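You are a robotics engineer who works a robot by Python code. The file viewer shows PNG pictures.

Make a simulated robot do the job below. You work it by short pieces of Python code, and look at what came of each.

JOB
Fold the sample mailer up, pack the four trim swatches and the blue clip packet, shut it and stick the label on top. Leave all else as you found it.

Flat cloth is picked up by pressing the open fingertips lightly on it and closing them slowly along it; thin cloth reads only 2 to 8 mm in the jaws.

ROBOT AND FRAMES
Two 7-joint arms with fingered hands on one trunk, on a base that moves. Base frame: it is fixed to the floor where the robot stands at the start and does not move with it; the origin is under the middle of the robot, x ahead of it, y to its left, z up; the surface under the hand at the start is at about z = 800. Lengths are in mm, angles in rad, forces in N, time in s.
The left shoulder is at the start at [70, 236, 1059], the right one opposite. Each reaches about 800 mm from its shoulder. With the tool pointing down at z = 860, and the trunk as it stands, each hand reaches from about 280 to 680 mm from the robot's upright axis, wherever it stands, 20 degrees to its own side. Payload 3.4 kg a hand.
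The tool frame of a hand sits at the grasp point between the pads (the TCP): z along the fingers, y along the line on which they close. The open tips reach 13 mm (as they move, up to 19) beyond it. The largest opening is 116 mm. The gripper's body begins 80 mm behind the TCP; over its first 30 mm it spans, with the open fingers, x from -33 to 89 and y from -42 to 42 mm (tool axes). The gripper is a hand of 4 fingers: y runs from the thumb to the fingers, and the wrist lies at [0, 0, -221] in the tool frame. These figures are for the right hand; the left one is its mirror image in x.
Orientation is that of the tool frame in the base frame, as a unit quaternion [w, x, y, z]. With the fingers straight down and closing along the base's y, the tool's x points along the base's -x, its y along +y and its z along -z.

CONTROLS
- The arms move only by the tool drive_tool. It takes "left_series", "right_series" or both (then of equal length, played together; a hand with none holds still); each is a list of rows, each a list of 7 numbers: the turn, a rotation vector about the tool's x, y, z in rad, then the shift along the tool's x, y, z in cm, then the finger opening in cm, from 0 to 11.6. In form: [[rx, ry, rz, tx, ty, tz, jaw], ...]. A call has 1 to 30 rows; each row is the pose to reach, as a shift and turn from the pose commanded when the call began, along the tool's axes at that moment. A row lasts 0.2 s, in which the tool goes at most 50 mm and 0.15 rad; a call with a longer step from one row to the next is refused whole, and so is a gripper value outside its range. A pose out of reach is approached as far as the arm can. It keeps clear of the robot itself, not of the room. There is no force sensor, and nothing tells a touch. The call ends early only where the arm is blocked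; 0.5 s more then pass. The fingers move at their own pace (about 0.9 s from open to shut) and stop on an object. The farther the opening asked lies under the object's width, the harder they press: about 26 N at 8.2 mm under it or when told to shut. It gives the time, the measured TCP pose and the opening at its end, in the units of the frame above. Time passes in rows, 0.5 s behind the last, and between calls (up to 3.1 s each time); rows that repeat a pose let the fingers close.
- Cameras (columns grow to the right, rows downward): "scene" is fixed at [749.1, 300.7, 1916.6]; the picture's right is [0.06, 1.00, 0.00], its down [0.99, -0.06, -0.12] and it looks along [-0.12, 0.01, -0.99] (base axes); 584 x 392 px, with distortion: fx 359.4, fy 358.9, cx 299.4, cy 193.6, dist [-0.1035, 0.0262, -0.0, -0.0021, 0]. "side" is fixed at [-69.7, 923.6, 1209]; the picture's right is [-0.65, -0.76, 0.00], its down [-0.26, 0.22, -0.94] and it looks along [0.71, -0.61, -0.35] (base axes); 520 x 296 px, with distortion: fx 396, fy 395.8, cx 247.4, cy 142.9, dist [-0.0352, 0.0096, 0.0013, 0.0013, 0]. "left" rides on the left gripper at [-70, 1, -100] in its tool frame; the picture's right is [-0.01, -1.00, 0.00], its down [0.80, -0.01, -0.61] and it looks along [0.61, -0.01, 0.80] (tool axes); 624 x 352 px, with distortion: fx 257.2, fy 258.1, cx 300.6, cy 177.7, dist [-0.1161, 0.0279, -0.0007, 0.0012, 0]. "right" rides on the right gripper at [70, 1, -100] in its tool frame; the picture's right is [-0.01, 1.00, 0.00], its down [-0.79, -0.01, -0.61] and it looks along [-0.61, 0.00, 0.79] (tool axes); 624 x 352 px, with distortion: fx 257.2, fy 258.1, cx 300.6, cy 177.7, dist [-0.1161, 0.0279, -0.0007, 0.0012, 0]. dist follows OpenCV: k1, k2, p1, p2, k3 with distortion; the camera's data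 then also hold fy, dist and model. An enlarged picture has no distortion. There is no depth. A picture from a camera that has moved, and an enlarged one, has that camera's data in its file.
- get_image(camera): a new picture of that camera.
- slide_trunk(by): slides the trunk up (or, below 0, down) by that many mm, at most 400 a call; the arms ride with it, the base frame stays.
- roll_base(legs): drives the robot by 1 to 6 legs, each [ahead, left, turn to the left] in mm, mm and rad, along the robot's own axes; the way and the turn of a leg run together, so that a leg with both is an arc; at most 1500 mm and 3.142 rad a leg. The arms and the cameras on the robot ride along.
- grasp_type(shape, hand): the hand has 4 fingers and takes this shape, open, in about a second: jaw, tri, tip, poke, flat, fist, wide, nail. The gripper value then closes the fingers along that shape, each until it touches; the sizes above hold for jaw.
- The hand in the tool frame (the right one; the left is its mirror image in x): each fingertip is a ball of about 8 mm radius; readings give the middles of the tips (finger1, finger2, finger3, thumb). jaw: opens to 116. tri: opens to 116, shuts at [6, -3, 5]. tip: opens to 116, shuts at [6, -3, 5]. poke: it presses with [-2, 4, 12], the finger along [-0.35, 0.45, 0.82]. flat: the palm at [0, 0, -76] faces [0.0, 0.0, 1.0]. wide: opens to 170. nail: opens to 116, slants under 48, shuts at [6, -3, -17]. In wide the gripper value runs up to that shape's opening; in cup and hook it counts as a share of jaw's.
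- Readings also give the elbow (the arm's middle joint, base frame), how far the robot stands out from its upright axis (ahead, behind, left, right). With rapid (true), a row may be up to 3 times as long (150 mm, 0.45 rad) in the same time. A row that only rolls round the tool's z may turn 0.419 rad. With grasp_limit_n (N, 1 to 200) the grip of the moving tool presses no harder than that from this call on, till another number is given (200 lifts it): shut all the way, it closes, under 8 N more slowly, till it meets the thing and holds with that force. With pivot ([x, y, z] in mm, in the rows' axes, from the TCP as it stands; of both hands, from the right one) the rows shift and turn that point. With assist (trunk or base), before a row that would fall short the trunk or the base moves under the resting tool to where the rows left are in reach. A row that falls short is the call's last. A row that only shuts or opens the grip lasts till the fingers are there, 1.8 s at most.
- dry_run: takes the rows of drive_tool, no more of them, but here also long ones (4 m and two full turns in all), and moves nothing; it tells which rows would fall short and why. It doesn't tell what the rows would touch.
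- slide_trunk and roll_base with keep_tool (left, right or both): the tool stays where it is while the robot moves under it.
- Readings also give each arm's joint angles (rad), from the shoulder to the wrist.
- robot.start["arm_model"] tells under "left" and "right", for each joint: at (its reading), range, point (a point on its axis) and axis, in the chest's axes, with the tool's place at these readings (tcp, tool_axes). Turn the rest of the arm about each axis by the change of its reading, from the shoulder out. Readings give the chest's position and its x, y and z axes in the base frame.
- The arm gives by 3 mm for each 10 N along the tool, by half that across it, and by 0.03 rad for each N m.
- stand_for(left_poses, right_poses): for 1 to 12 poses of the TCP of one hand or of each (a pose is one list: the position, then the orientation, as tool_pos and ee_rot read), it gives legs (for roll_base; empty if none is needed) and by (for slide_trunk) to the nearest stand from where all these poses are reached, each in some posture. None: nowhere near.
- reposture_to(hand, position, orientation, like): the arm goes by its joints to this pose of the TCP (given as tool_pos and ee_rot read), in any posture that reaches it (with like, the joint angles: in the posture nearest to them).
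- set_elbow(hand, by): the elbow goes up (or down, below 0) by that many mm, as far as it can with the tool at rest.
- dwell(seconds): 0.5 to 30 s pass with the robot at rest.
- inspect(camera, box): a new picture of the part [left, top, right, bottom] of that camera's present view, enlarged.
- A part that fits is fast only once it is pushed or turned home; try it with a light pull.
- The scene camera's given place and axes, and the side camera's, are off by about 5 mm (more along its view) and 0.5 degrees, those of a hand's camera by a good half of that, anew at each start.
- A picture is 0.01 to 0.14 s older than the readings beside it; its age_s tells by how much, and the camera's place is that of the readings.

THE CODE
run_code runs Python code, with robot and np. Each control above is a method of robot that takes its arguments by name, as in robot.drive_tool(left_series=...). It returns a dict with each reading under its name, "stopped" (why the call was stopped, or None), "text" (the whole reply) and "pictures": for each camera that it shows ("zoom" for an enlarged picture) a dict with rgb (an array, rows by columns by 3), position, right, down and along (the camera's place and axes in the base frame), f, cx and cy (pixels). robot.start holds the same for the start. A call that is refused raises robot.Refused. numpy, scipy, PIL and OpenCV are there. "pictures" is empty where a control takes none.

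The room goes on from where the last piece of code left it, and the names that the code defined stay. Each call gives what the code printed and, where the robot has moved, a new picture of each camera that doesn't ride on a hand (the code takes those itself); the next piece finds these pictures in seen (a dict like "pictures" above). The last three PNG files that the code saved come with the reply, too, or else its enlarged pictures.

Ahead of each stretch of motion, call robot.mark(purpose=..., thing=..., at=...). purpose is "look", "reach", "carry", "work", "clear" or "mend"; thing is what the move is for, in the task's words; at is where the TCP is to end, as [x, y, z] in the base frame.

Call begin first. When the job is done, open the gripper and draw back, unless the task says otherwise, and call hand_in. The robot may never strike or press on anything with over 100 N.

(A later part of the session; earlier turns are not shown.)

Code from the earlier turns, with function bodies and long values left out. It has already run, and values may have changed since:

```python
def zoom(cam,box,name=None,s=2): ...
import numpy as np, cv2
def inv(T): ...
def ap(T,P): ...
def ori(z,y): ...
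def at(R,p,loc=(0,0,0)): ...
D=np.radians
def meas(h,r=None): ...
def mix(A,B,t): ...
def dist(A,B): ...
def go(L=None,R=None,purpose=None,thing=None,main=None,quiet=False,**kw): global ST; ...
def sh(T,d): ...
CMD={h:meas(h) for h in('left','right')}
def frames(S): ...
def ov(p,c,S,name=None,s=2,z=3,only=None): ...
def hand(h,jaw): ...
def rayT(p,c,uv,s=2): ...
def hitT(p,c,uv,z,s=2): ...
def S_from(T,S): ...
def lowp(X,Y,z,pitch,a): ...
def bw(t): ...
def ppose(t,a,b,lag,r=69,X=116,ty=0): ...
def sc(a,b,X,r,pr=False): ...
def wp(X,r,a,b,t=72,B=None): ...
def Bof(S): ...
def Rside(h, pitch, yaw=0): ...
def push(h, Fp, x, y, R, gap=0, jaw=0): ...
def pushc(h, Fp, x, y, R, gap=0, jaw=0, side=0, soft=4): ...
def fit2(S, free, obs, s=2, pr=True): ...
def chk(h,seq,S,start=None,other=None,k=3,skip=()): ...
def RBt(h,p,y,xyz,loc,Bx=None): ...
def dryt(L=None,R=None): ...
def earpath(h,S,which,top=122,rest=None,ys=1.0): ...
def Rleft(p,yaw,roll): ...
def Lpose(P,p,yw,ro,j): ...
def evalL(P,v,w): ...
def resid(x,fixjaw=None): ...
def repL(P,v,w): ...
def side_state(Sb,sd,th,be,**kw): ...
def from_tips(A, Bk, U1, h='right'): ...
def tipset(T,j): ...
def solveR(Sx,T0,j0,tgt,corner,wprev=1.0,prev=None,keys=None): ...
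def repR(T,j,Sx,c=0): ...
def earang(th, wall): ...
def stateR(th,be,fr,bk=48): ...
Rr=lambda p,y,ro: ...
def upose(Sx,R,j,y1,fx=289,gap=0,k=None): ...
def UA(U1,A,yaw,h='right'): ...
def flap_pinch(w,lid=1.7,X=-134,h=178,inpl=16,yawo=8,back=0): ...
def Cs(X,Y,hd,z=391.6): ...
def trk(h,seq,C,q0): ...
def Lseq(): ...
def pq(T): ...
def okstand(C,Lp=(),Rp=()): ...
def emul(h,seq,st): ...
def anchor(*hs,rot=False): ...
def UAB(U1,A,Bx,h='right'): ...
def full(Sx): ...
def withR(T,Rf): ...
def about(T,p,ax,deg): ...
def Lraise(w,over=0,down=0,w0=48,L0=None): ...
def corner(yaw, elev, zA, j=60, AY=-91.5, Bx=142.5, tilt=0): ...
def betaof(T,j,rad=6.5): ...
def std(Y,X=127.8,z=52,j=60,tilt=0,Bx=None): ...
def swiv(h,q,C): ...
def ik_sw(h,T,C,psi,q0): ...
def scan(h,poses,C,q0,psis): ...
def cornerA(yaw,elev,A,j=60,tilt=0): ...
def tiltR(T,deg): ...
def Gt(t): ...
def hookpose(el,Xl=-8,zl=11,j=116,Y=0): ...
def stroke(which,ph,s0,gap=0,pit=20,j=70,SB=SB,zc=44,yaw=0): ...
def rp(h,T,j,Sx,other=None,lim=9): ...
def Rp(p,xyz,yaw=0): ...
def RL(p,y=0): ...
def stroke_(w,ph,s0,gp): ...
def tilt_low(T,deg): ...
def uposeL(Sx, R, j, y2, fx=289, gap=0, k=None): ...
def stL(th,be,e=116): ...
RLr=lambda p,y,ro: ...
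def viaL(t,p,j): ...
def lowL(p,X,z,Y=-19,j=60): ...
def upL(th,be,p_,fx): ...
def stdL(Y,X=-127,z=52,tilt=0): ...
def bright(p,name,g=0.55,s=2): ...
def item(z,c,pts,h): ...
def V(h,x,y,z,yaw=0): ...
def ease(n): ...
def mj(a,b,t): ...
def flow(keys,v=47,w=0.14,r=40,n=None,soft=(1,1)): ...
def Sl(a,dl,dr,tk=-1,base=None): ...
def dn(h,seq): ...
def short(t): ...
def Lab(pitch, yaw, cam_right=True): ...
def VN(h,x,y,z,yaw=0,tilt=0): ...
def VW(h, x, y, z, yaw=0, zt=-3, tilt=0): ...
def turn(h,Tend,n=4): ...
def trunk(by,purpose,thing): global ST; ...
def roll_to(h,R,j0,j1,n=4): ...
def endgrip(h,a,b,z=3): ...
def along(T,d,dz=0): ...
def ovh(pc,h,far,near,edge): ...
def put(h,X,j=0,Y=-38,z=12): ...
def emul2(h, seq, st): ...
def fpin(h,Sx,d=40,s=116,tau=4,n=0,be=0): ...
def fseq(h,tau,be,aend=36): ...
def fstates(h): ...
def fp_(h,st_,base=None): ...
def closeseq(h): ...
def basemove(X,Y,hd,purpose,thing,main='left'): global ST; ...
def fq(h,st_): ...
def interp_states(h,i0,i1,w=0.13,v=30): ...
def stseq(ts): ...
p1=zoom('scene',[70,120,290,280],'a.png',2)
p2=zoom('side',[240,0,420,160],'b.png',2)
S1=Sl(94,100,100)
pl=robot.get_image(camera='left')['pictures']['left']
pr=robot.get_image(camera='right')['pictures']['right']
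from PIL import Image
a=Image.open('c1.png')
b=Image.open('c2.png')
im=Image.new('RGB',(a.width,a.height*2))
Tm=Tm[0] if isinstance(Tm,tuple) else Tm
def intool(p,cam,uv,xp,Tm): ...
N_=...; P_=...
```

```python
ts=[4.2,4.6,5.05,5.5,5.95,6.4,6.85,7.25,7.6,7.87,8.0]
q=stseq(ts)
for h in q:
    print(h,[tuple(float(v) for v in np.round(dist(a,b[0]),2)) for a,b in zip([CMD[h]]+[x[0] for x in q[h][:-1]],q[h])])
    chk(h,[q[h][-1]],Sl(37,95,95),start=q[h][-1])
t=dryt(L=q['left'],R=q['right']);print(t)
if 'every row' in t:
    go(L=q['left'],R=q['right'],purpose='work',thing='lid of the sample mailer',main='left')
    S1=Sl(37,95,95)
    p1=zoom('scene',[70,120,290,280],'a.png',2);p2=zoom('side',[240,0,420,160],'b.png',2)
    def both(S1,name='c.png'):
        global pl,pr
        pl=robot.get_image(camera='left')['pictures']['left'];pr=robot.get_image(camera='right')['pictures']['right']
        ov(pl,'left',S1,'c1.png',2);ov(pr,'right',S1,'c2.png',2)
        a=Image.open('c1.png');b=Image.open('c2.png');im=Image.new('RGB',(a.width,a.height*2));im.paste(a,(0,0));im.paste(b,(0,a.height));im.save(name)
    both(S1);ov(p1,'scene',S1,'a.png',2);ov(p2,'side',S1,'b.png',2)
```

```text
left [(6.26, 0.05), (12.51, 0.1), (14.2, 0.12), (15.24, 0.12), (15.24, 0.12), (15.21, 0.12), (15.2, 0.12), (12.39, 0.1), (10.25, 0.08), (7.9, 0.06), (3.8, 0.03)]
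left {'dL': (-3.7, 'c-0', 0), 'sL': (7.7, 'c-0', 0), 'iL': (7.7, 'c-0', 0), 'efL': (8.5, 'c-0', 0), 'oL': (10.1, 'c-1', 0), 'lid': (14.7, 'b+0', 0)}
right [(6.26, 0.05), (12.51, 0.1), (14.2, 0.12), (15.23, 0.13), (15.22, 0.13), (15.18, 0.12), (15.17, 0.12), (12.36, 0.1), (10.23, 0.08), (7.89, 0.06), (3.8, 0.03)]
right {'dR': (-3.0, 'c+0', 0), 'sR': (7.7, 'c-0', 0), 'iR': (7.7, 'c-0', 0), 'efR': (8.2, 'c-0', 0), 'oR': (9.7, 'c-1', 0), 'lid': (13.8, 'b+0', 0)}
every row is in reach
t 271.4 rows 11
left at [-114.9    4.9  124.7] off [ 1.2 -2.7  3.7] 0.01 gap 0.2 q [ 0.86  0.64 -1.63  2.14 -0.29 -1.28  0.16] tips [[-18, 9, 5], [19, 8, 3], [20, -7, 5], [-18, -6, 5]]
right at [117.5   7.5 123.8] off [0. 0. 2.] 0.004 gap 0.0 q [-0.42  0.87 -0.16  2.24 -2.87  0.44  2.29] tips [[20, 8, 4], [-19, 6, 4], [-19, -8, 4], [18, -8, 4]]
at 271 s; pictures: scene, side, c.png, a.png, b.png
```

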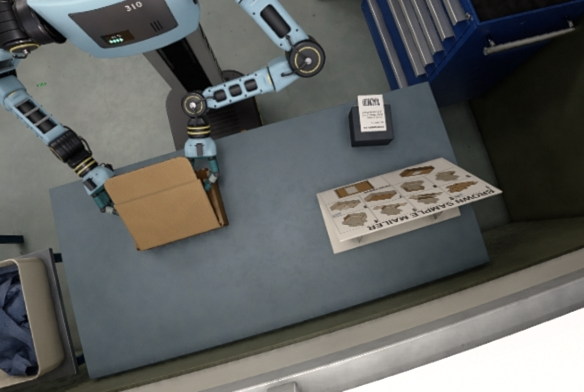

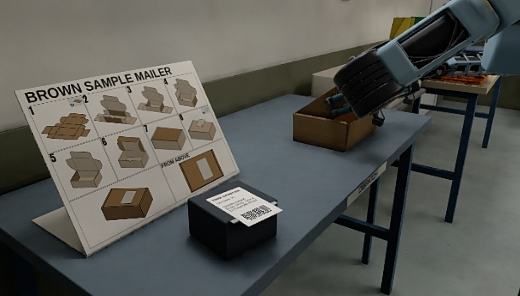

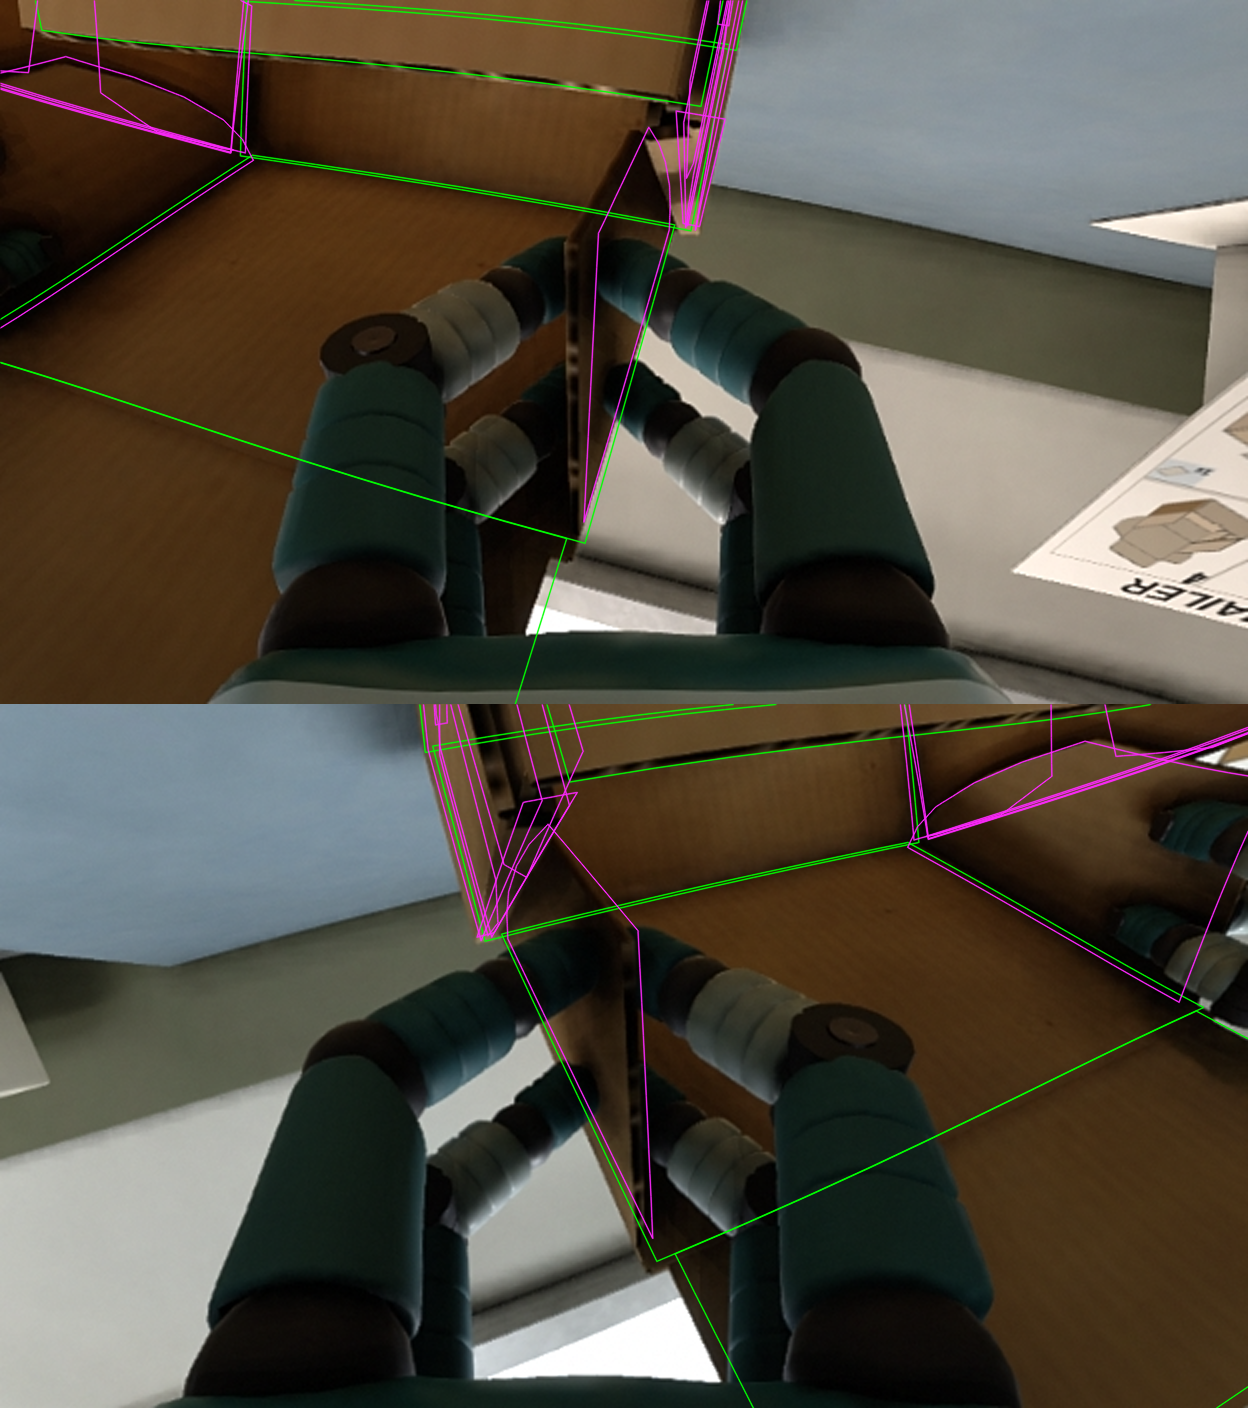

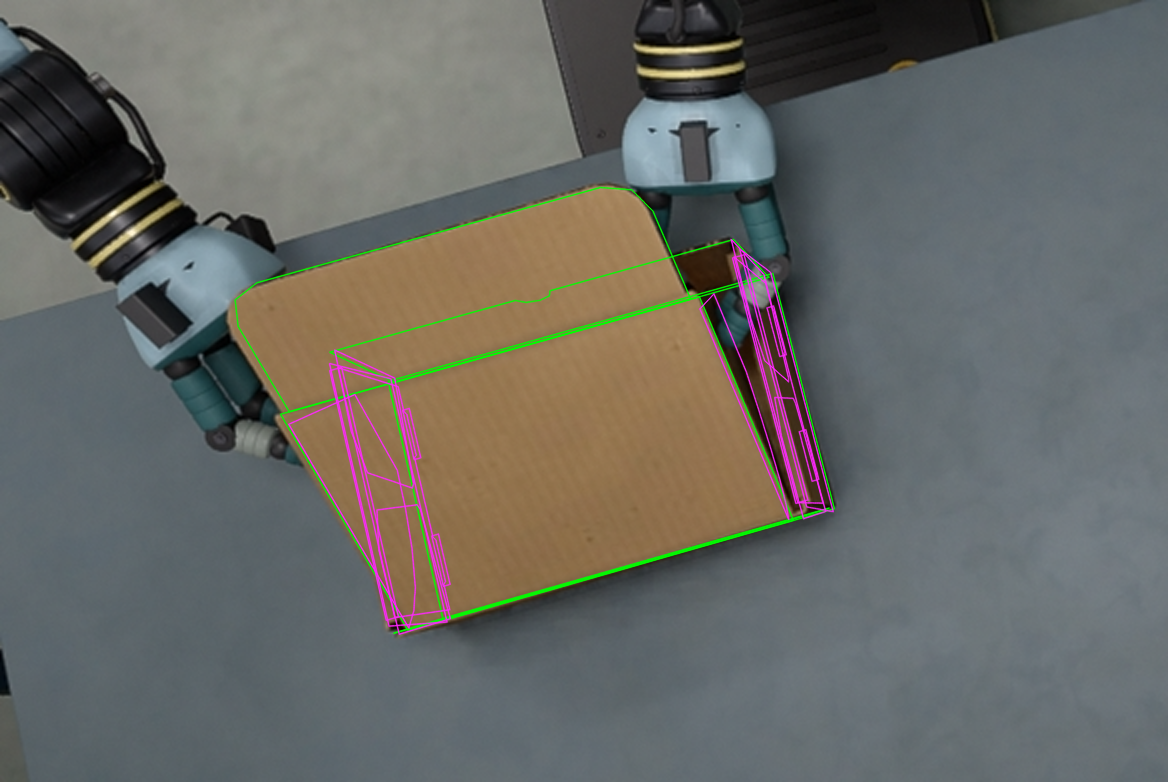

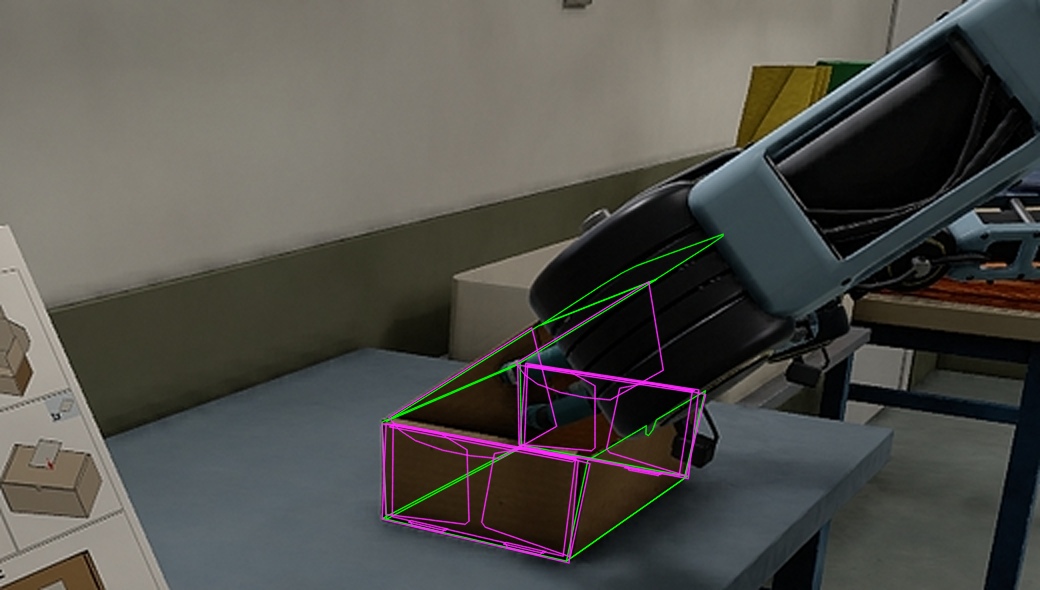

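```python
def VY(x,y,z,pitch=90):
    # left hand, closing along Y (fingers in front, thumb behind), camera toward -X; (x,y,z)= tips centre
    zz=np.array([0,np.cos(D(pitch)),-np.sin(D(pitch))]);yy=np.array([0,-np.sin(D(pitch)),-np.cos(D(pitch))])
    return at(ori(zz,yy),[x,y,z],[0,0,5])
print(np.round(VY(0,0,0),2))
ld=np.array([0,-np.cos(D(37)),np.sin(D(37))])
def rel(h):
    m=1 if h=='right' else -1
    T0=CMD[h];T1=sh(T0,ld*42+[m*3,0,0]);T2=sh(T0,ld*52+[m*62,0,4])
    return T0,T1,T2
T0,T1,T2=rel('left')
HL=VY(-15,-75,272,80)
Lq=[(T0,16)]+flow([(T0,16),(T1,16),(T2,16),(sh(mix(T2,HL,0.5),[-85,-15,45]),8),(HL,0)],r=[0,14,30,70,0])
T0,T1,T2=rel('right')
HR=V('right',205,95,150)
Rq=[(T0,16)]+flow([(T0,16),(T1,16),(T2,16),(sh(mix(T2,HR,0.5),[25,0,0]),40),(HR,60)],r=[0,14,30,70,0])
print(len(Lq),len(Rq))
for a in (37,45,55,66):
    chk('left',Lq[2:],Sl(a,91,91),start=Lq[1]);chk('right',Rq[2:],Sl(a,91,91),start=Rq[1])
print(dryt(L=Lq,R=Rq))
for x in (40,60,80,100,150):
  for p in (90,80,70):
    Tb=at(Rside('right',p),[x,158,68],[0,0,5])
    print(x,p,short(dryt(R=[Rq[3],Rq[-1],(Tb,100)]))[:120])
```

```text
[[ 1.  0.  0.  0.]
 [ 0. -1.  0. -0.]
 [ 0. -0. -1.  5.]
 [ 0.  0.  0.  1.]]
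17 12
left {'dL': (2.1, 'b+0', 0), 'lid': (13.6, 'b+0', 0), 'tuck': (14.3, 'b+0', 0)}
right {'dR': (2.5, 'b+0', 0), 'lid': (12.9, 'b+0', 0), 'tuck': (13.0, 'b+0', 0)}
left {'dL': (4.0, 'b+0', 0)}
right {'dR': (5.2, 'b+0', 0)}
left {'dL': (2.9, 'b+0', 0)}
right {'dR': (4.3, 'b+0', 0)}
left {'dL': (12.4, 'b+0', 0)}
right {'dR': (12.3, 'b+0', 0)}
left hand would fall short: row 5, 6, 7, 8, 9, 10, 11, 12, 13, 14 (row 5: joint 4 at its end (1 is at the shoulder); short by 10.0 mm and 0.07 rad; another posture of the arm reaches the last pose; with assist the robot looks for a place from which the rows are in reach)
40 90 ok
40 80 ok
40 70 ok
60 90 ok
60 80 ok
60 70 ok
80 90 ok
80 80 ok
80 70 ok
100 90 ok
100 80 ok
100 70 ok
150 90 ok
150 80 ok
150 70 ok
at 271 s; pictures: scene, side
```

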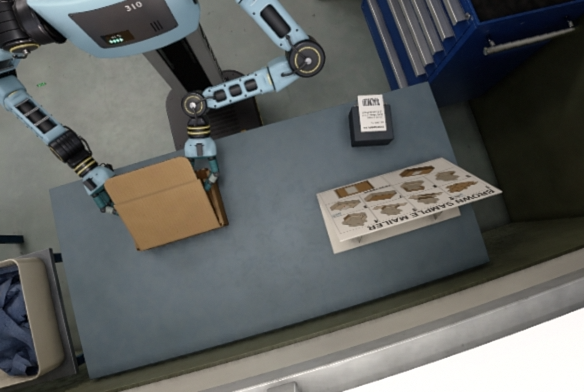

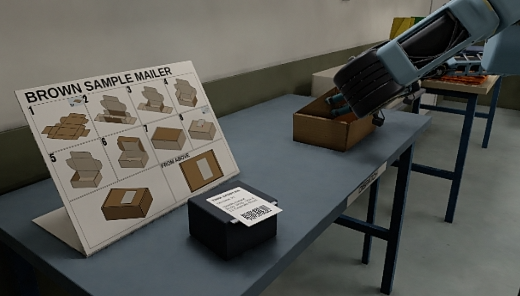

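```python
T0,T1,T2=rel('left')
def tipc(T): return ap(T,[0,0,5])
def reor(T,Tor,t,p): return at(mix(T,Tor,t)[:3,:3],p,[0,0,5])
print(np.round(tipc(T0)),np.round(tipc(T1)),np.round(tipc(T2)))
HL=VY(-15,-72,272,82)
for (p2_,t2,p3_,t3) in [([-172,-28,156],0.15,[-178,-40,245],0.6),([-170,-25,156],0.22,[-175,-35,250],0.62)]:
    Lq=[(T0,16)]+flow([(T0,16),(T1,16),(reor(T0,HL,t2,p2_),14),(reor(T0,HL,t3,p3_),6),(HL,0)],r=[0,12,30,70,0])
    print(len(Lq),dryt(L=Lq))
    for a in (37,45,55,66): chk('left',Lq[2:],Sl(a,91,91),start=Lq[1])
```

```text
[-115.   12.  119.] [-118.  -22.  144.] [-177.  -30.  154.]
16 every row is in reach
left {'dL': (4.4, 'b+0', 0), 'lid': (13.7, 'b+0', 0), 'tuck': (13.7, 'b+0', 0)}
left {'tuck': (1.8, 'b-0', 10), 'dL': (5.8, 'b+0', 0)}
left {'dL': (4.7, 'b+0', 0)}
left {'dL': (13.6, 'b+0', 0)}
16 every row is in reach
left {'dL': (5.9, 'b+0', 0), 'tuck': (13.6, 'b+0', 0), 'lid': (13.8, 'b+0', 0)}
left {'tuck': (4.6, 'b-0', 10), 'dL': (7.0, 'b+0', 0)}
left {'dL': (6.0, 'b+0', 0)}
left {'dL': (14.5, 'b+0', 0)}
at 271 s; pictures: scene, side
```

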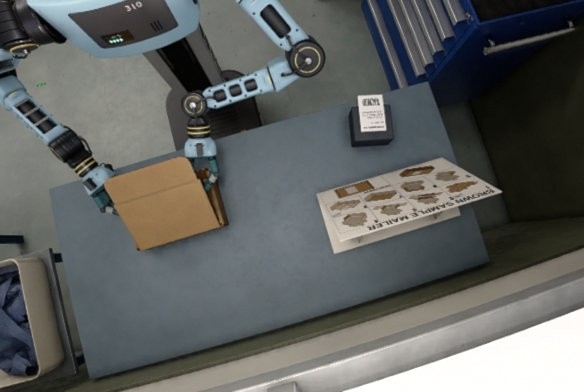

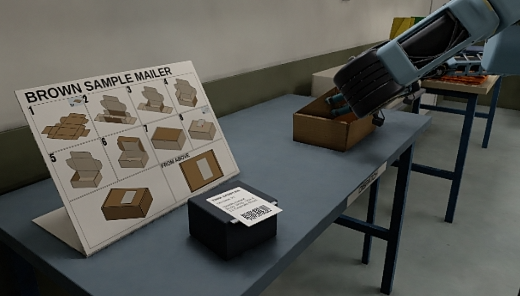

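```python
HL=VY(-15,-76,275,82)
Lq=[(T0,16)]+flow([(T0,16),(T1,16),(reor(T0,HL,0.22,[-170,-28,156]),14),(reor(T0,HL,0.62,[-172,-56,260]),6),(HL,0)],r=[0,12,30,65,0])
R0,R1,R2=rel('right')
HR=V('right',195,125,140)
Rq=[(R0,16)]+flow([(R0,16),(R1,16),(R2,16),(sh(mix(R2,HR,0.5),[22,0,0]),40),(HR,70)],r=[0,12,30,70,0],n=len(Lq)-2)
for a in (37,45,55,66):
    chk('left',Lq[2:],Sl(a,91,91),start=Lq[1]);chk('right',Rq[2:],Sl(a,91,91),start=Rq[1])
t=dryt(L=Lq,R=Rq);print(len(Lq),len(Rq),t)
if 'every row' in t:
    go(L=Lq,R=Rq,purpose='reach',thing='tuck flap of the sample mailer',main='left')
    S1=Sl(45,91,91)
    p1=zoom('scene',[70,120,290,280],'a.png',2);p2=zoom('side',[240,0,420,160],'b.png',2)
    both(S1);ov(p1,'scene',S1,'a.png',2);ov(p2,'side',S1,'b.png',2)
```

```text
left {'dL': (6.0, 'b+0', 0), 'lid': (14.1, 'b+0', 0), 'tuck': (14.1, 'b+0', 0)}
right {'dR': (1.3, 'b+0', 0), 'lid': (13.0, 'b+0', 0), 'tuck': (13.0, 'b+0', 0)}
left {'dL': (7.2, 'b+0', 0), 'tuck': (15.0, 'b-0', 10)}
right {'dR': (2.9, 'b+0', 0)}
left {'dL': (6.1, 'b+0', 0)}
right {'dR': (1.9, 'b+0', 0)}
left {'dL': (14.7, 'b+0', 0)}
right {'dR': (11.4, 'b+0', 0)}
16 15 every row is in reach
t 276.9 rows 16
left at [-15.2 -77.8 279.7] off [-0.2 -1.1 -0.3] 0.006 gap 0.2 q [ 1.74  0.07 -1.5   1.7   1.61 -1.64 -1.52] tips [[-19, 6, 5], [19, 6, 4], [20, -6, 5], [-18, -5, 5]]
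right at [194.1 125.1 143.9] off [-0.9  0.1 -1.1] 0.007 gap 70.2 q [ 1.04  0.55 -0.77  1.13 -2.2   1.78  1.89] tips [[20, 43, 5], [-19, 43, 5], [-19, -43, 5], [18, -43, 5]]
at 277 s; pictures: scene, side, c.png, a.png, b.png
```

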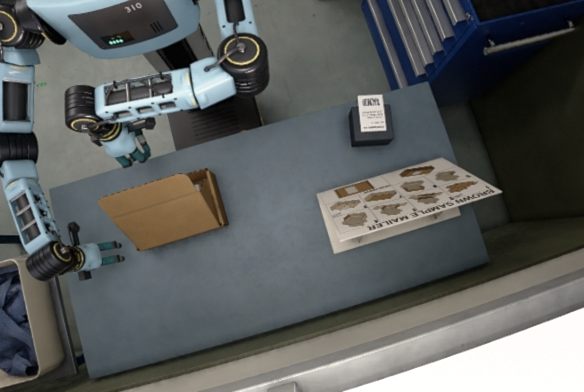

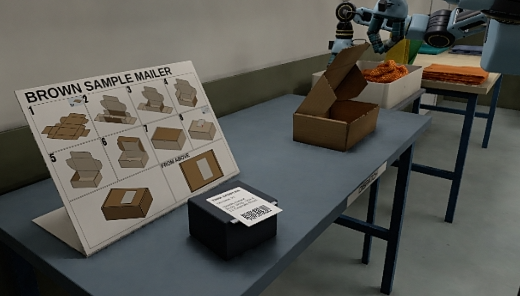

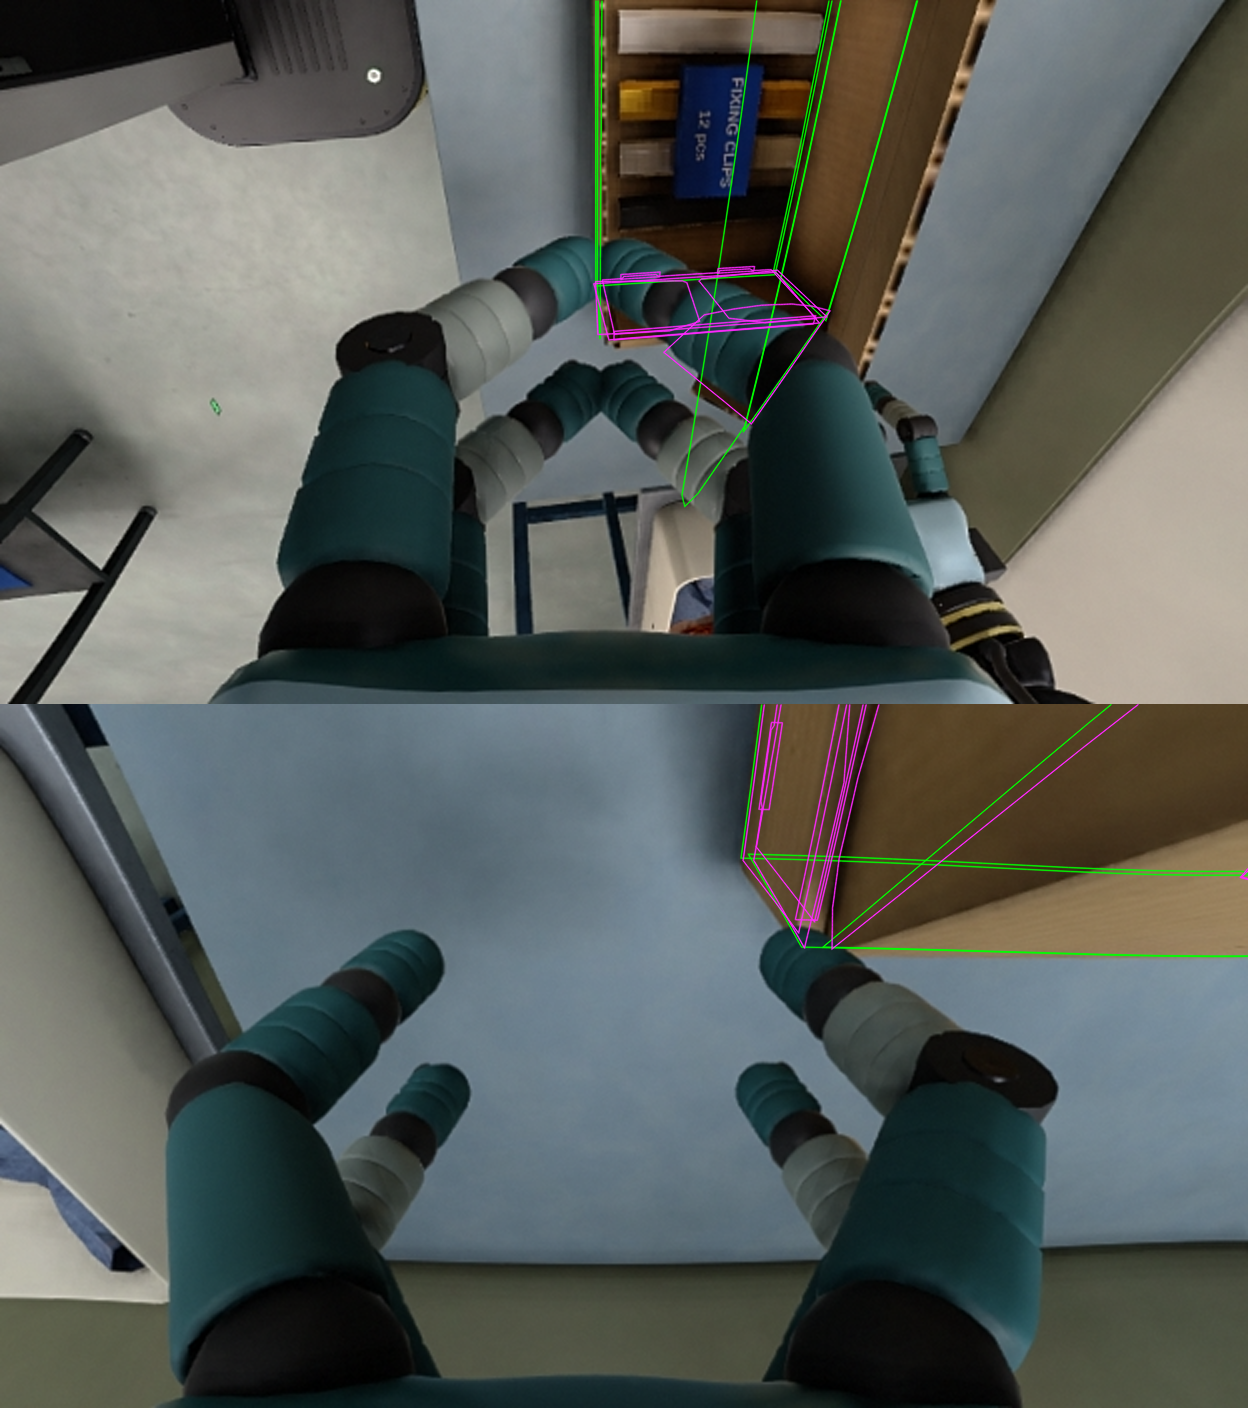

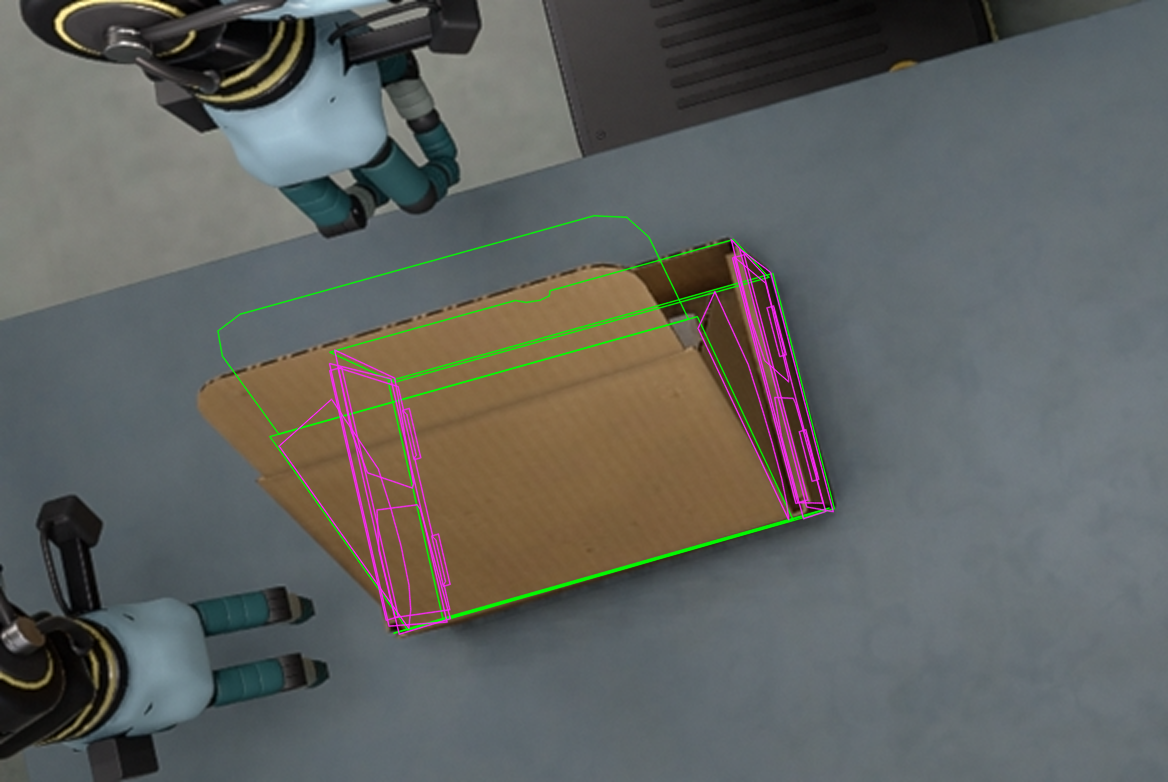

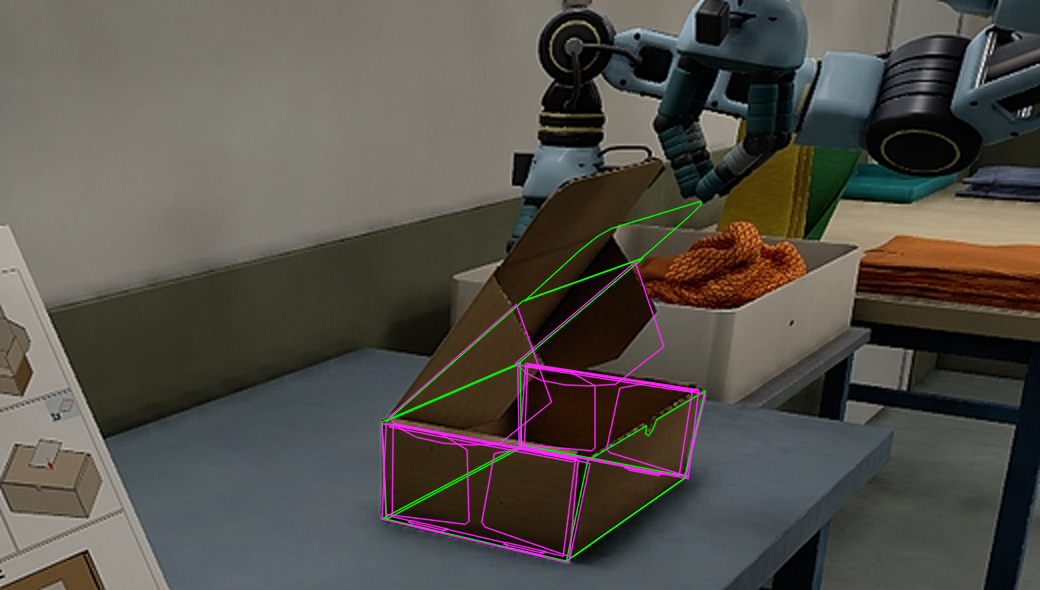

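```python
S1=Sl(58,91,91)
both(S1);ov(p1,'scene',S1,'a.png',2);ov(p2,'side',S1,'b.png',2)
F_=frames(S1)
for nm,pt in [('lid',[0,164.5,0]),('lid',[0,164.5,3]),('lid',[0,323.5,0]),('lid',[0,323.5,3]),('tuck',[0,401,0]),('tuck',[0,401,3]),('front',[30,-165,0]),('front',[30,-165,3]),('back',[0,164.5,0]),('back',[0,150,0])]:
    print(nm,pt,np.round(ap(F_[nm],pt),1))
F_=frames(Sl(0,91,91,90))
for nm,pt in [('lid',[0,164.5,0]),('lid',[0,164.5,3]),('lid',[0,323.5,0]),('lid',[0,323.5,3]),('tuck',[0,323.5,0]),('tuck',[0,401,0]),('tuck',[0,401,3])]:
    print(nm,pt,np.round(ap(F_[nm],pt),1))
```

```text
lid [0, 164.5, 0] [ -0.7 130.7  84.9]
lid [0, 164.5, 3] [ -0.7 128.2  83.3]
lid [0, 323.5, 0] [ -1.   46.5 219.8]
lid [0, 323.5, 3] [ -1.   43.9 218.2]
tuck [0, 401, 0] [ -1.1   6.6 286.2]
tuck [0, 401, 3] [ -1.1   4.  284.6]
front [30, -165, 0] [ 28.7 -52.7  84.3]
front [30, -165, 3] [ 28.7 -49.7  84.6]
back [0, 164.5, 0] [ -0.7 130.9  84. ]
back [0, 150, 0] [ -0.7 129.6  69.5]
lid [0, 164.5, 0] [ -0.7 129.5  85.6]
lid [0, 164.5, 3] [ -0.7 129.5  82.6]
lid [0, 323.5, 0] [ -1.2 -29.5  85.6]
lid [0, 323.5, 3] [ -1.2 -29.5  82.6]
tuck [0, 323.5, 0] [ -1.2 -31.   84.1]
tuck [0, 401, 0] [ -1.2 -31.    6.6]
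tuck [0, 401, 3] [ -1.2 -28.    6.6]
at 277 s; pictures: c.png, a.png, b.png
```

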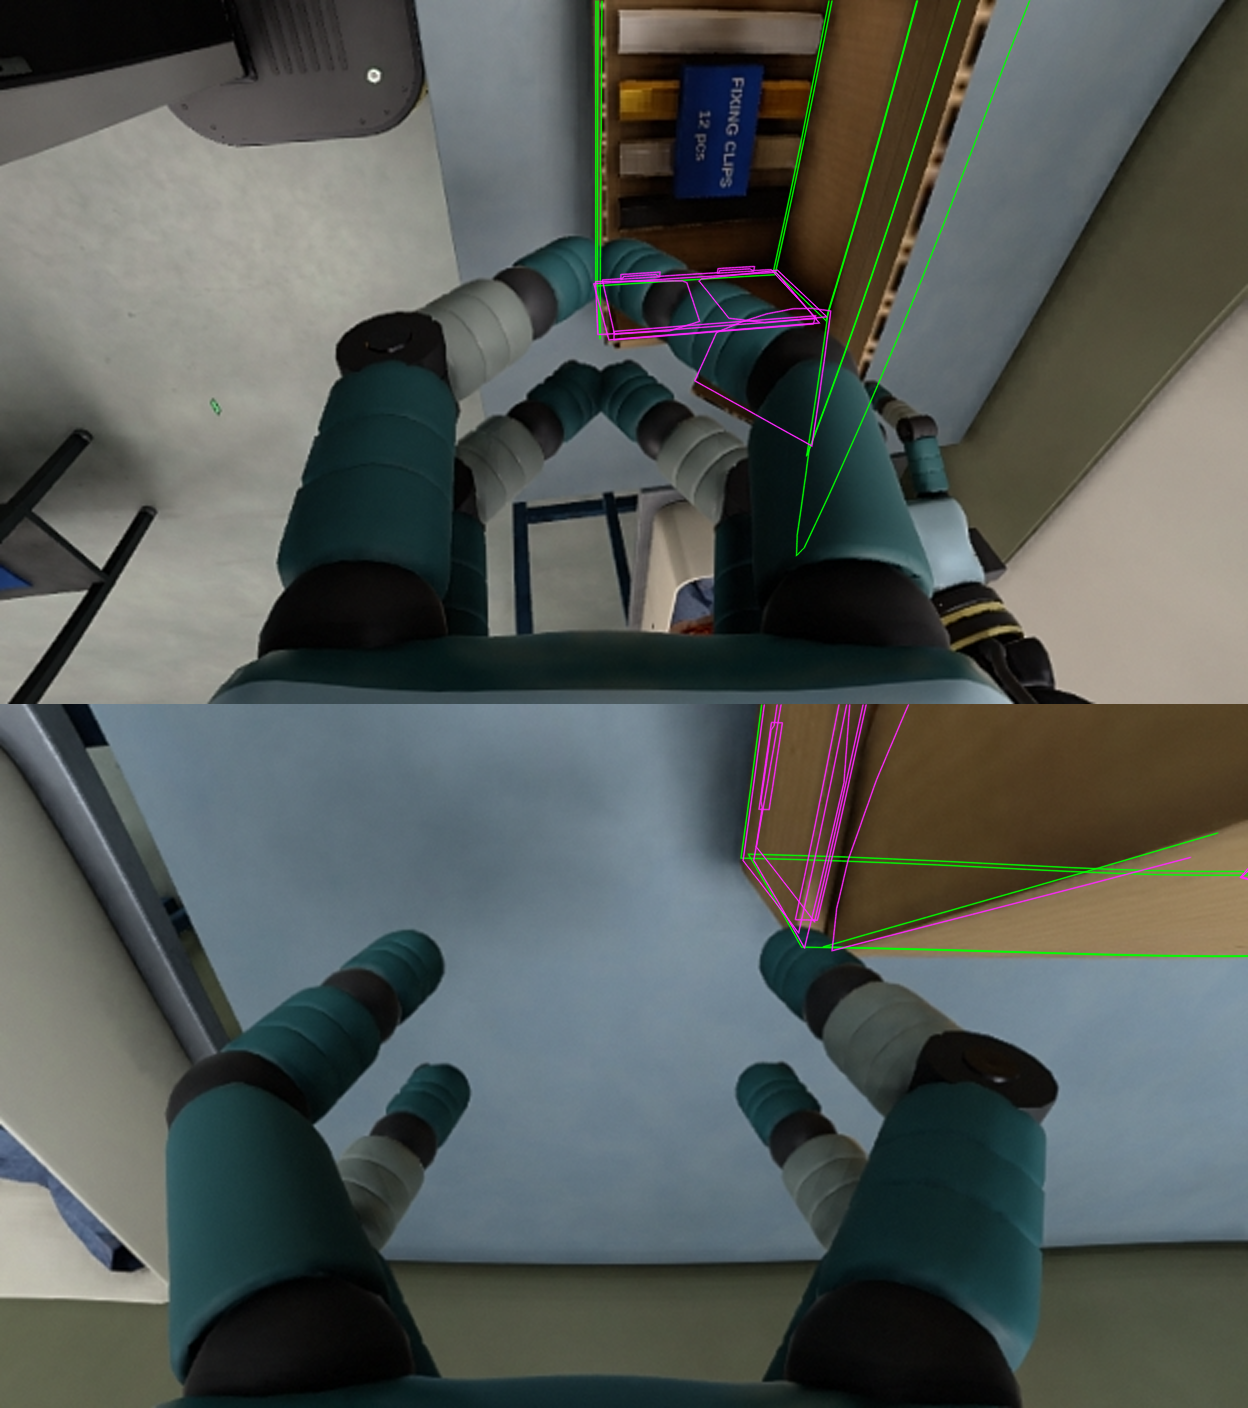

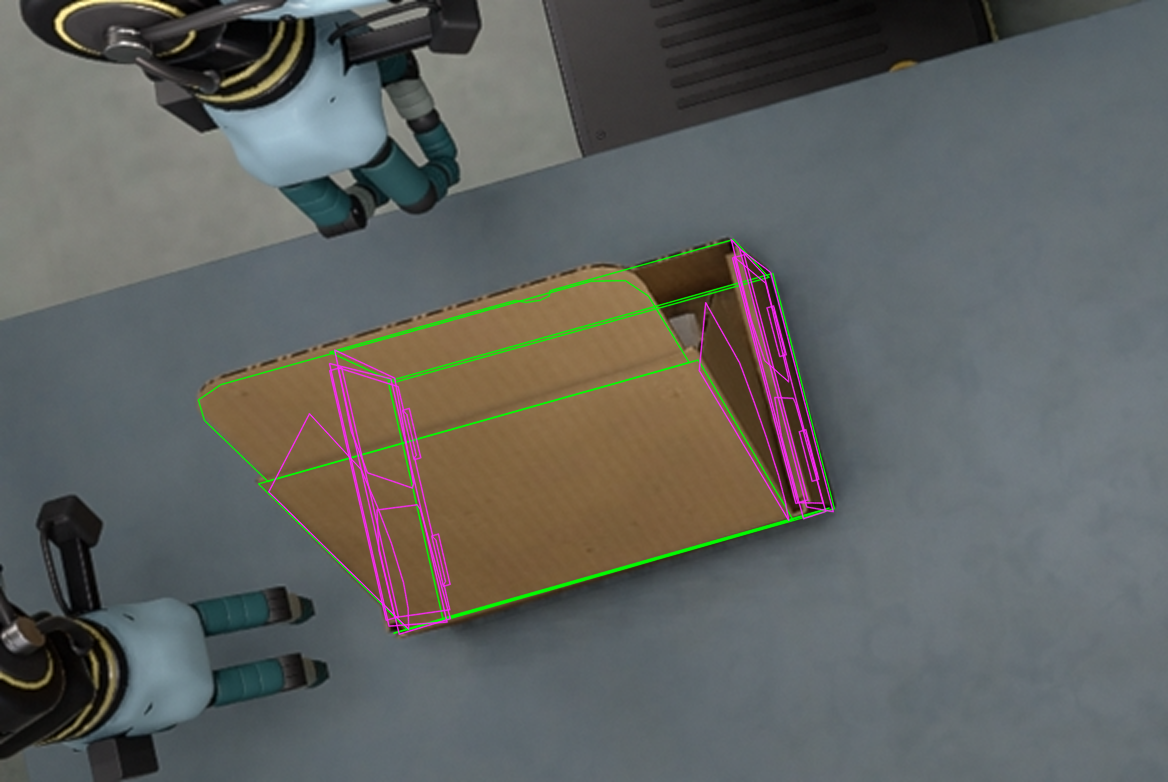

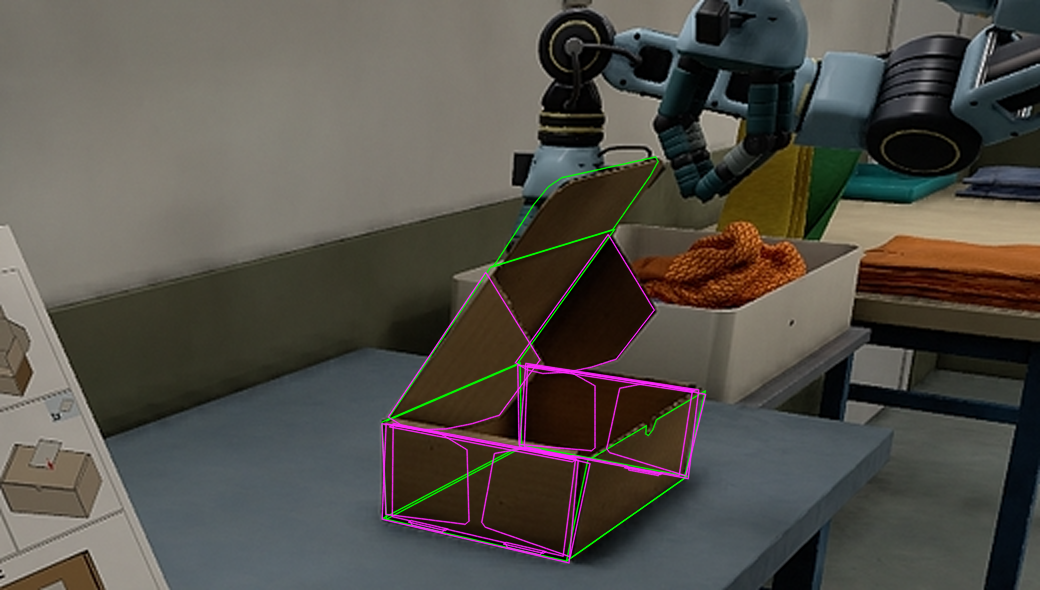

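```python
from scipy.optimize import minimize
import time
HG=np.array([129.5,84.1]);LL,LT=159.,77.5
def chain(a,b):
    C=HG+LL*np.array([-np.cos(D(a)),np.sin(D(a))]);E=C+LT*np.array([-np.cos(D(b)),np.sin(D(b))]);return C,E
def fing2(jaw):
    # (y,z,r) of one finger in the tool frame, from the measured outline
    ty=8+jaw/2;ky=np.interp(jaw,[0,80,116],[36,52,52]);kz=np.interp(jaw,[0,80,116],[-36,-46,-45])
    t=np.linspace(0,1,26)[:,None]
    a=np.array([ty,5,8])*(1-t)+np.array([ky,kz,11.5])*t
    t=np.linspace(0,1,12)[1:,None]
    b=np.array([ky,kz,11.5])*(1-t)+np.array([25,-78,10])*t
    return np.r_[a,b]
def hand2(Y,z,pitch,jaw):
    zz=np.array([np.cos(D(pitch)),-np.sin(D(pitch))]);yy=np.array([-np.sin(D(pitch)),-np.cos(D(pitch))]);f=fing2(jaw);o=np.array([Y,z])-5*zz
    out=[(o+s*f[:,:1]*yy+f[:,1:2]*zz,f[:,2]) for s in (1,-1)]
    out.append((o+np.linspace(-30,30,13)[:,None]*yy-86*zz,np.full(13,10.)))
    return out
FW=(np.array([-41.5,3])+np.linspace(0,1,42)[:,None]*np.array([-9.7,80.5]),np.full(42,1.5))
def cont(a,b,hd):
    C,E=chain(a,b);res=[]
    for si,(A,B_,L) in enumerate(((HG,C,LL),(C,E,LT))):
        u=(B_-A)/L
        for hi,(P,R) in enumerate(hd):
            if hi==3 and si==0: continue
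            s=np.clip((P-A)@u,0,L);Q=A+s[:,None]*u;dv=Q-P;d=np.hypot(dv[:,0],dv[:,1]);pen=R+1.5-d;j=int(pen.argmax())
            res.append((pen[j],s[j],j,dv[j]/max(d[j],1e-9),si,hi))
    return res
def pt(a,b,si,s):
    C,E=chain(a,b);return HG+(C-HG)*s/LL if si==0 else C+(E-C)*s/LT
def sim(keys,mu=0.5,ff=4,g=10,st=None,off=(0,0),model='half',step=1.5,log=None):
    a,b,pm,tm=st if st else (56,56,58.5,0)
    keys=np.array(keys,float);hp=None;out=[]
    rest=(lambda m:m/2) if model=='half' else (lambda m:max(m/2,m-48))
    for k0,k1 in zip(keys,keys[1:]):
        n=int(max(1,np.hypot(*(k1-k0)[:2])/step,abs(k1[2]-k0[2])/1.5,abs(k1[3]-k0[3])/3))
        for t in np.arange(1,n+1)/n:
            k=k0+(k1-k0)*t;hd=hand2(k[0]+off[0],k[1]+off[1],k[2],k[3])+[FW]
            if hp is None: hp=hd
            cs=[]
            for pen,s,j,nv,si,hi in cont(a,b,hp):
                if pen>0: cs.append((4*pen*(mu if hi<3 else 0.4),si,s,np.array([-nv[1],nv[0]]),pt(a,b,si,s)+hd[hi][0][j]-hp[hi][0][j]))
            a0=a;r1,r2=rest(pm),rest(tm)
            def En(x):
                e=D(1)*(0.5*(95.5-x[0]-r1)**2+0.5*(x[0]-x[1]-r2)**2+ff*np.hypot(x[0]-a0,0.02))+g*np.sin(D(x[0]))+0.06*g*np.sin(D(x[1]))
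                for c in cont(x[0],x[1],hd):
                    if c[0]>0: e+=2*c[0]**2
                for N,si,s,tv,p in cs: e+=N*np.hypot((pt(x[0],x[1],si,s)-p)@tv,0.05)
                e+=50*min(x[0]+1,0)**2+0.002*((x[0]-a)**2+(x[1]-b)**2)
                return e
            r=minimize(En,[a,b],method='Nelder-Mead',options=dict(initial_simplex=[[a,b],[a-.3,b-.3],[a,b-.8]],xatol=0.01,fatol=1e-4))
            a,b=r.x;pm=max(pm,95.5-a);tm=max(tm,a-b);hp=hd
        cc=[(('lid','tuck')[c[4]],('F','B','P','W')[c[5]],int(c[1]),c[2],round(4*c[0],2)) for c in cont(a,b,hd) if c[0]>0.005]
        out.append((round(a),round(a-b),cc))
    return out,(a,b,pm,tm)
def rampkey(a,th,up=10,pitch=90):
    # tips centre such that the tuck's edge lies on the back finger's outer side, 'up' mm from the tip's middle
    C,E=chain(a,a-th);P,R=hand2(0,0,pitch,0)[1];u=(P[25]-P[0]);u/=np.linalg.norm(u);nv=np.array([u[1],-u[0]])
    p=E-(P[0]+u*up+nv*(8+3.5*up/50+1.5));return [p[0],p[1],pitch,0]
def facekey(a,th,r,pitch=90):
    C,E=chain(a,a-th);u=(E-C)/LT;nv=np.array([u[1],-u[0]]);P,R=hand2(0,0,pitch,0)[1]
    p=C+u*r+nv*9.5-P[0];return [p[0],p[1],pitch,0]
K=[[-20,300,90,0]]+[rampkey(a,th,12,p) for a,th,p in [(50,0,90),(44,6,90),(42,20,90),(42,40,90),(42,60,90),(42,80,87),(42,100,68),(42,115,54)]]
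print(np.round(K))
t0=time.time()
for mu in (0.3,0.9):
    o,st_=sim(K,mu=mu)
    print(mu,time.time()-t0);[print('  ',x) for x in o]
```

```text
[[-20. 300.  90.   0.]
 [-46. 261.  90.   0.]
 [-69. 238.  90.   0.]
 [-84. 215.  90.   0.]
 [-89. 189.  90.   0.]
 [-86. 162.  90.   0.]
 [-73. 137.  87.   0.]
 [-50. 112.  68.   0.]
 [-28.  99.  54.   0.]]
0.3 2.1309566497802734
   (57, 1, [])
   (58, 1, [])
   (58, 1, [])
   (58, 1, [])
   (59, 1, [])
   (59, 1, [])
   (59, 1, [])
   (59, 1, [])
0.9 3.8824455738067627
   (57, 1, [])
   (58, 1, [])
   (58, 1, [])
   (58, 1, [])
   (59, 1, [])
   (59, 1, [])
   (59, 1, [])
   (59, 1, [])
at 277 s; pictures: none, as the robot has not moved
```

```python
K=[[20,300,90,0]]+[facekey(56,0,66),facekey(45,4,66),facekey(36,10,68),facekey(34,20,74)]+[rampkey(a,th,u,p) for a,th,u,p in [(36,35,2,90),(38,50,8,90),(40,65,10,90),(40,80,10,85),(40,100,10,66),(40,115,10,52)]]
print(np.round(K))
for mu in (0.3,0.6,1.0):
    o,st_=sim(K,mu=mu)
    print(mu);[print('  ',x) for x in o]
```

```text
[[ 20. 300.  90.   0.]
 [  4. 276.  90.   0.]
 [-35. 247.  90.   0.]
 [-64. 216.  90.   0.]
 [-80. 200.  90.   0.]
 [-94. 183.  90.   0.]
 [-92. 165.  90.   0.]
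 [-85. 151.  90.   0.]
 [-73. 132.  85.   0.]
 [-50. 108.  66.   0.]
 [-28.  96.  52.   0.]]
0.3
   (55, 7, [('tuck', 'F', 74, 0, np.float64(0.04))])
   (45, 12, [('tuck', 'F', 77, 0, np.float64(0.07))])
   (38, 18, [('tuck', 'F', 77, 0, np.float64(0.11))])
   (34, 19, [('tuck', 'B', 73, 0, np.float64(0.11))])
   (29, 20, [('tuck', 'B', 77, 0, np.float64(0.12))])
   (25, 22, [('tuck', 'B', 70, 0, np.float64(0.15))])
   (21, 22, [('tuck', 'B', 57, 0, np.float64(0.17))])
   (16, 21, [('tuck', 'F', 57, 0, np.float64(0.06)), ('tuck', 'B', 41, 0, np.float64(0.13))])
   (6, 18, [('tuck', 'F', 27, 0, np.float64(0.24))])
   (-1, -13, [('tuck', 'F', 6, 0, np.float64(4.2)), ('tuck', 'W', 21, 41, np.float64(2.51))])
0.6
   (55, 7, [('tuck', 'F', 74, 0, np.float64(0.04))])
   (45, 12, [('tuck', 'F', 77, 0, np.float64(0.07))])
   (37, 17, [('tuck', 'F', 77, 0, np.float64(0.1))])
   (33, 18, [('tuck', 'B', 73, 0, np.float64(0.11))])
   (29, 19, [('tuck', 'B', 77, 0, np.float64(0.11))])
   (26, 25, [('tuck', 'B', 71, 0, np.float64(0.17))])
   (22, 24, [('tuck', 'B', 58, 0, np.float64(0.19))])
   (16, 22, [('tuck', 'B', 41, 0, np.float64(0.22))])
   (6, 20, [('tuck', 'F', 27, 0, np.float64(0.27))])
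   (-1, -13, [('tuck', 'F', 6, 0, np.float64(4.17)), ('tuck', 'W', 21, 41, np.float64(2.55))])
1.0
   (55, 7, [('tuck', 'F', 74, 0, np.float64(0.02))])
   (45, 11, [('tuck', 'F', 77, 0, np.float64(0.07))])
   (37, 17, [('tuck', 'F', 77, 0, np.float64(0.08))])
   (33, 17, [('tuck', 'B', 73, 0, np.float64(0.1))])
   (28, 18, [('tuck', 'B', 77, 0, np.float64(0.1))])
   (28, 30, [('tuck', 'B', 73, 0, np.float64(0.2))])
   (27, 39, [('tuck', 'B', 63, 0, np.float64(0.31))])
   (27, 59, [('tuck', 'B', 56, 0, np.float64(0.54))])
   (26, 92, [('tuck', 'B', 51, 0, np.float64(0.9))])
   (24, 114, [('lid', 'B', 159, 24, np.float64(14.2)), ('tuck', 'B', 0, 24, np.float64(14.3))])
at 277 s; pictures: none, as the robot has not moved
```

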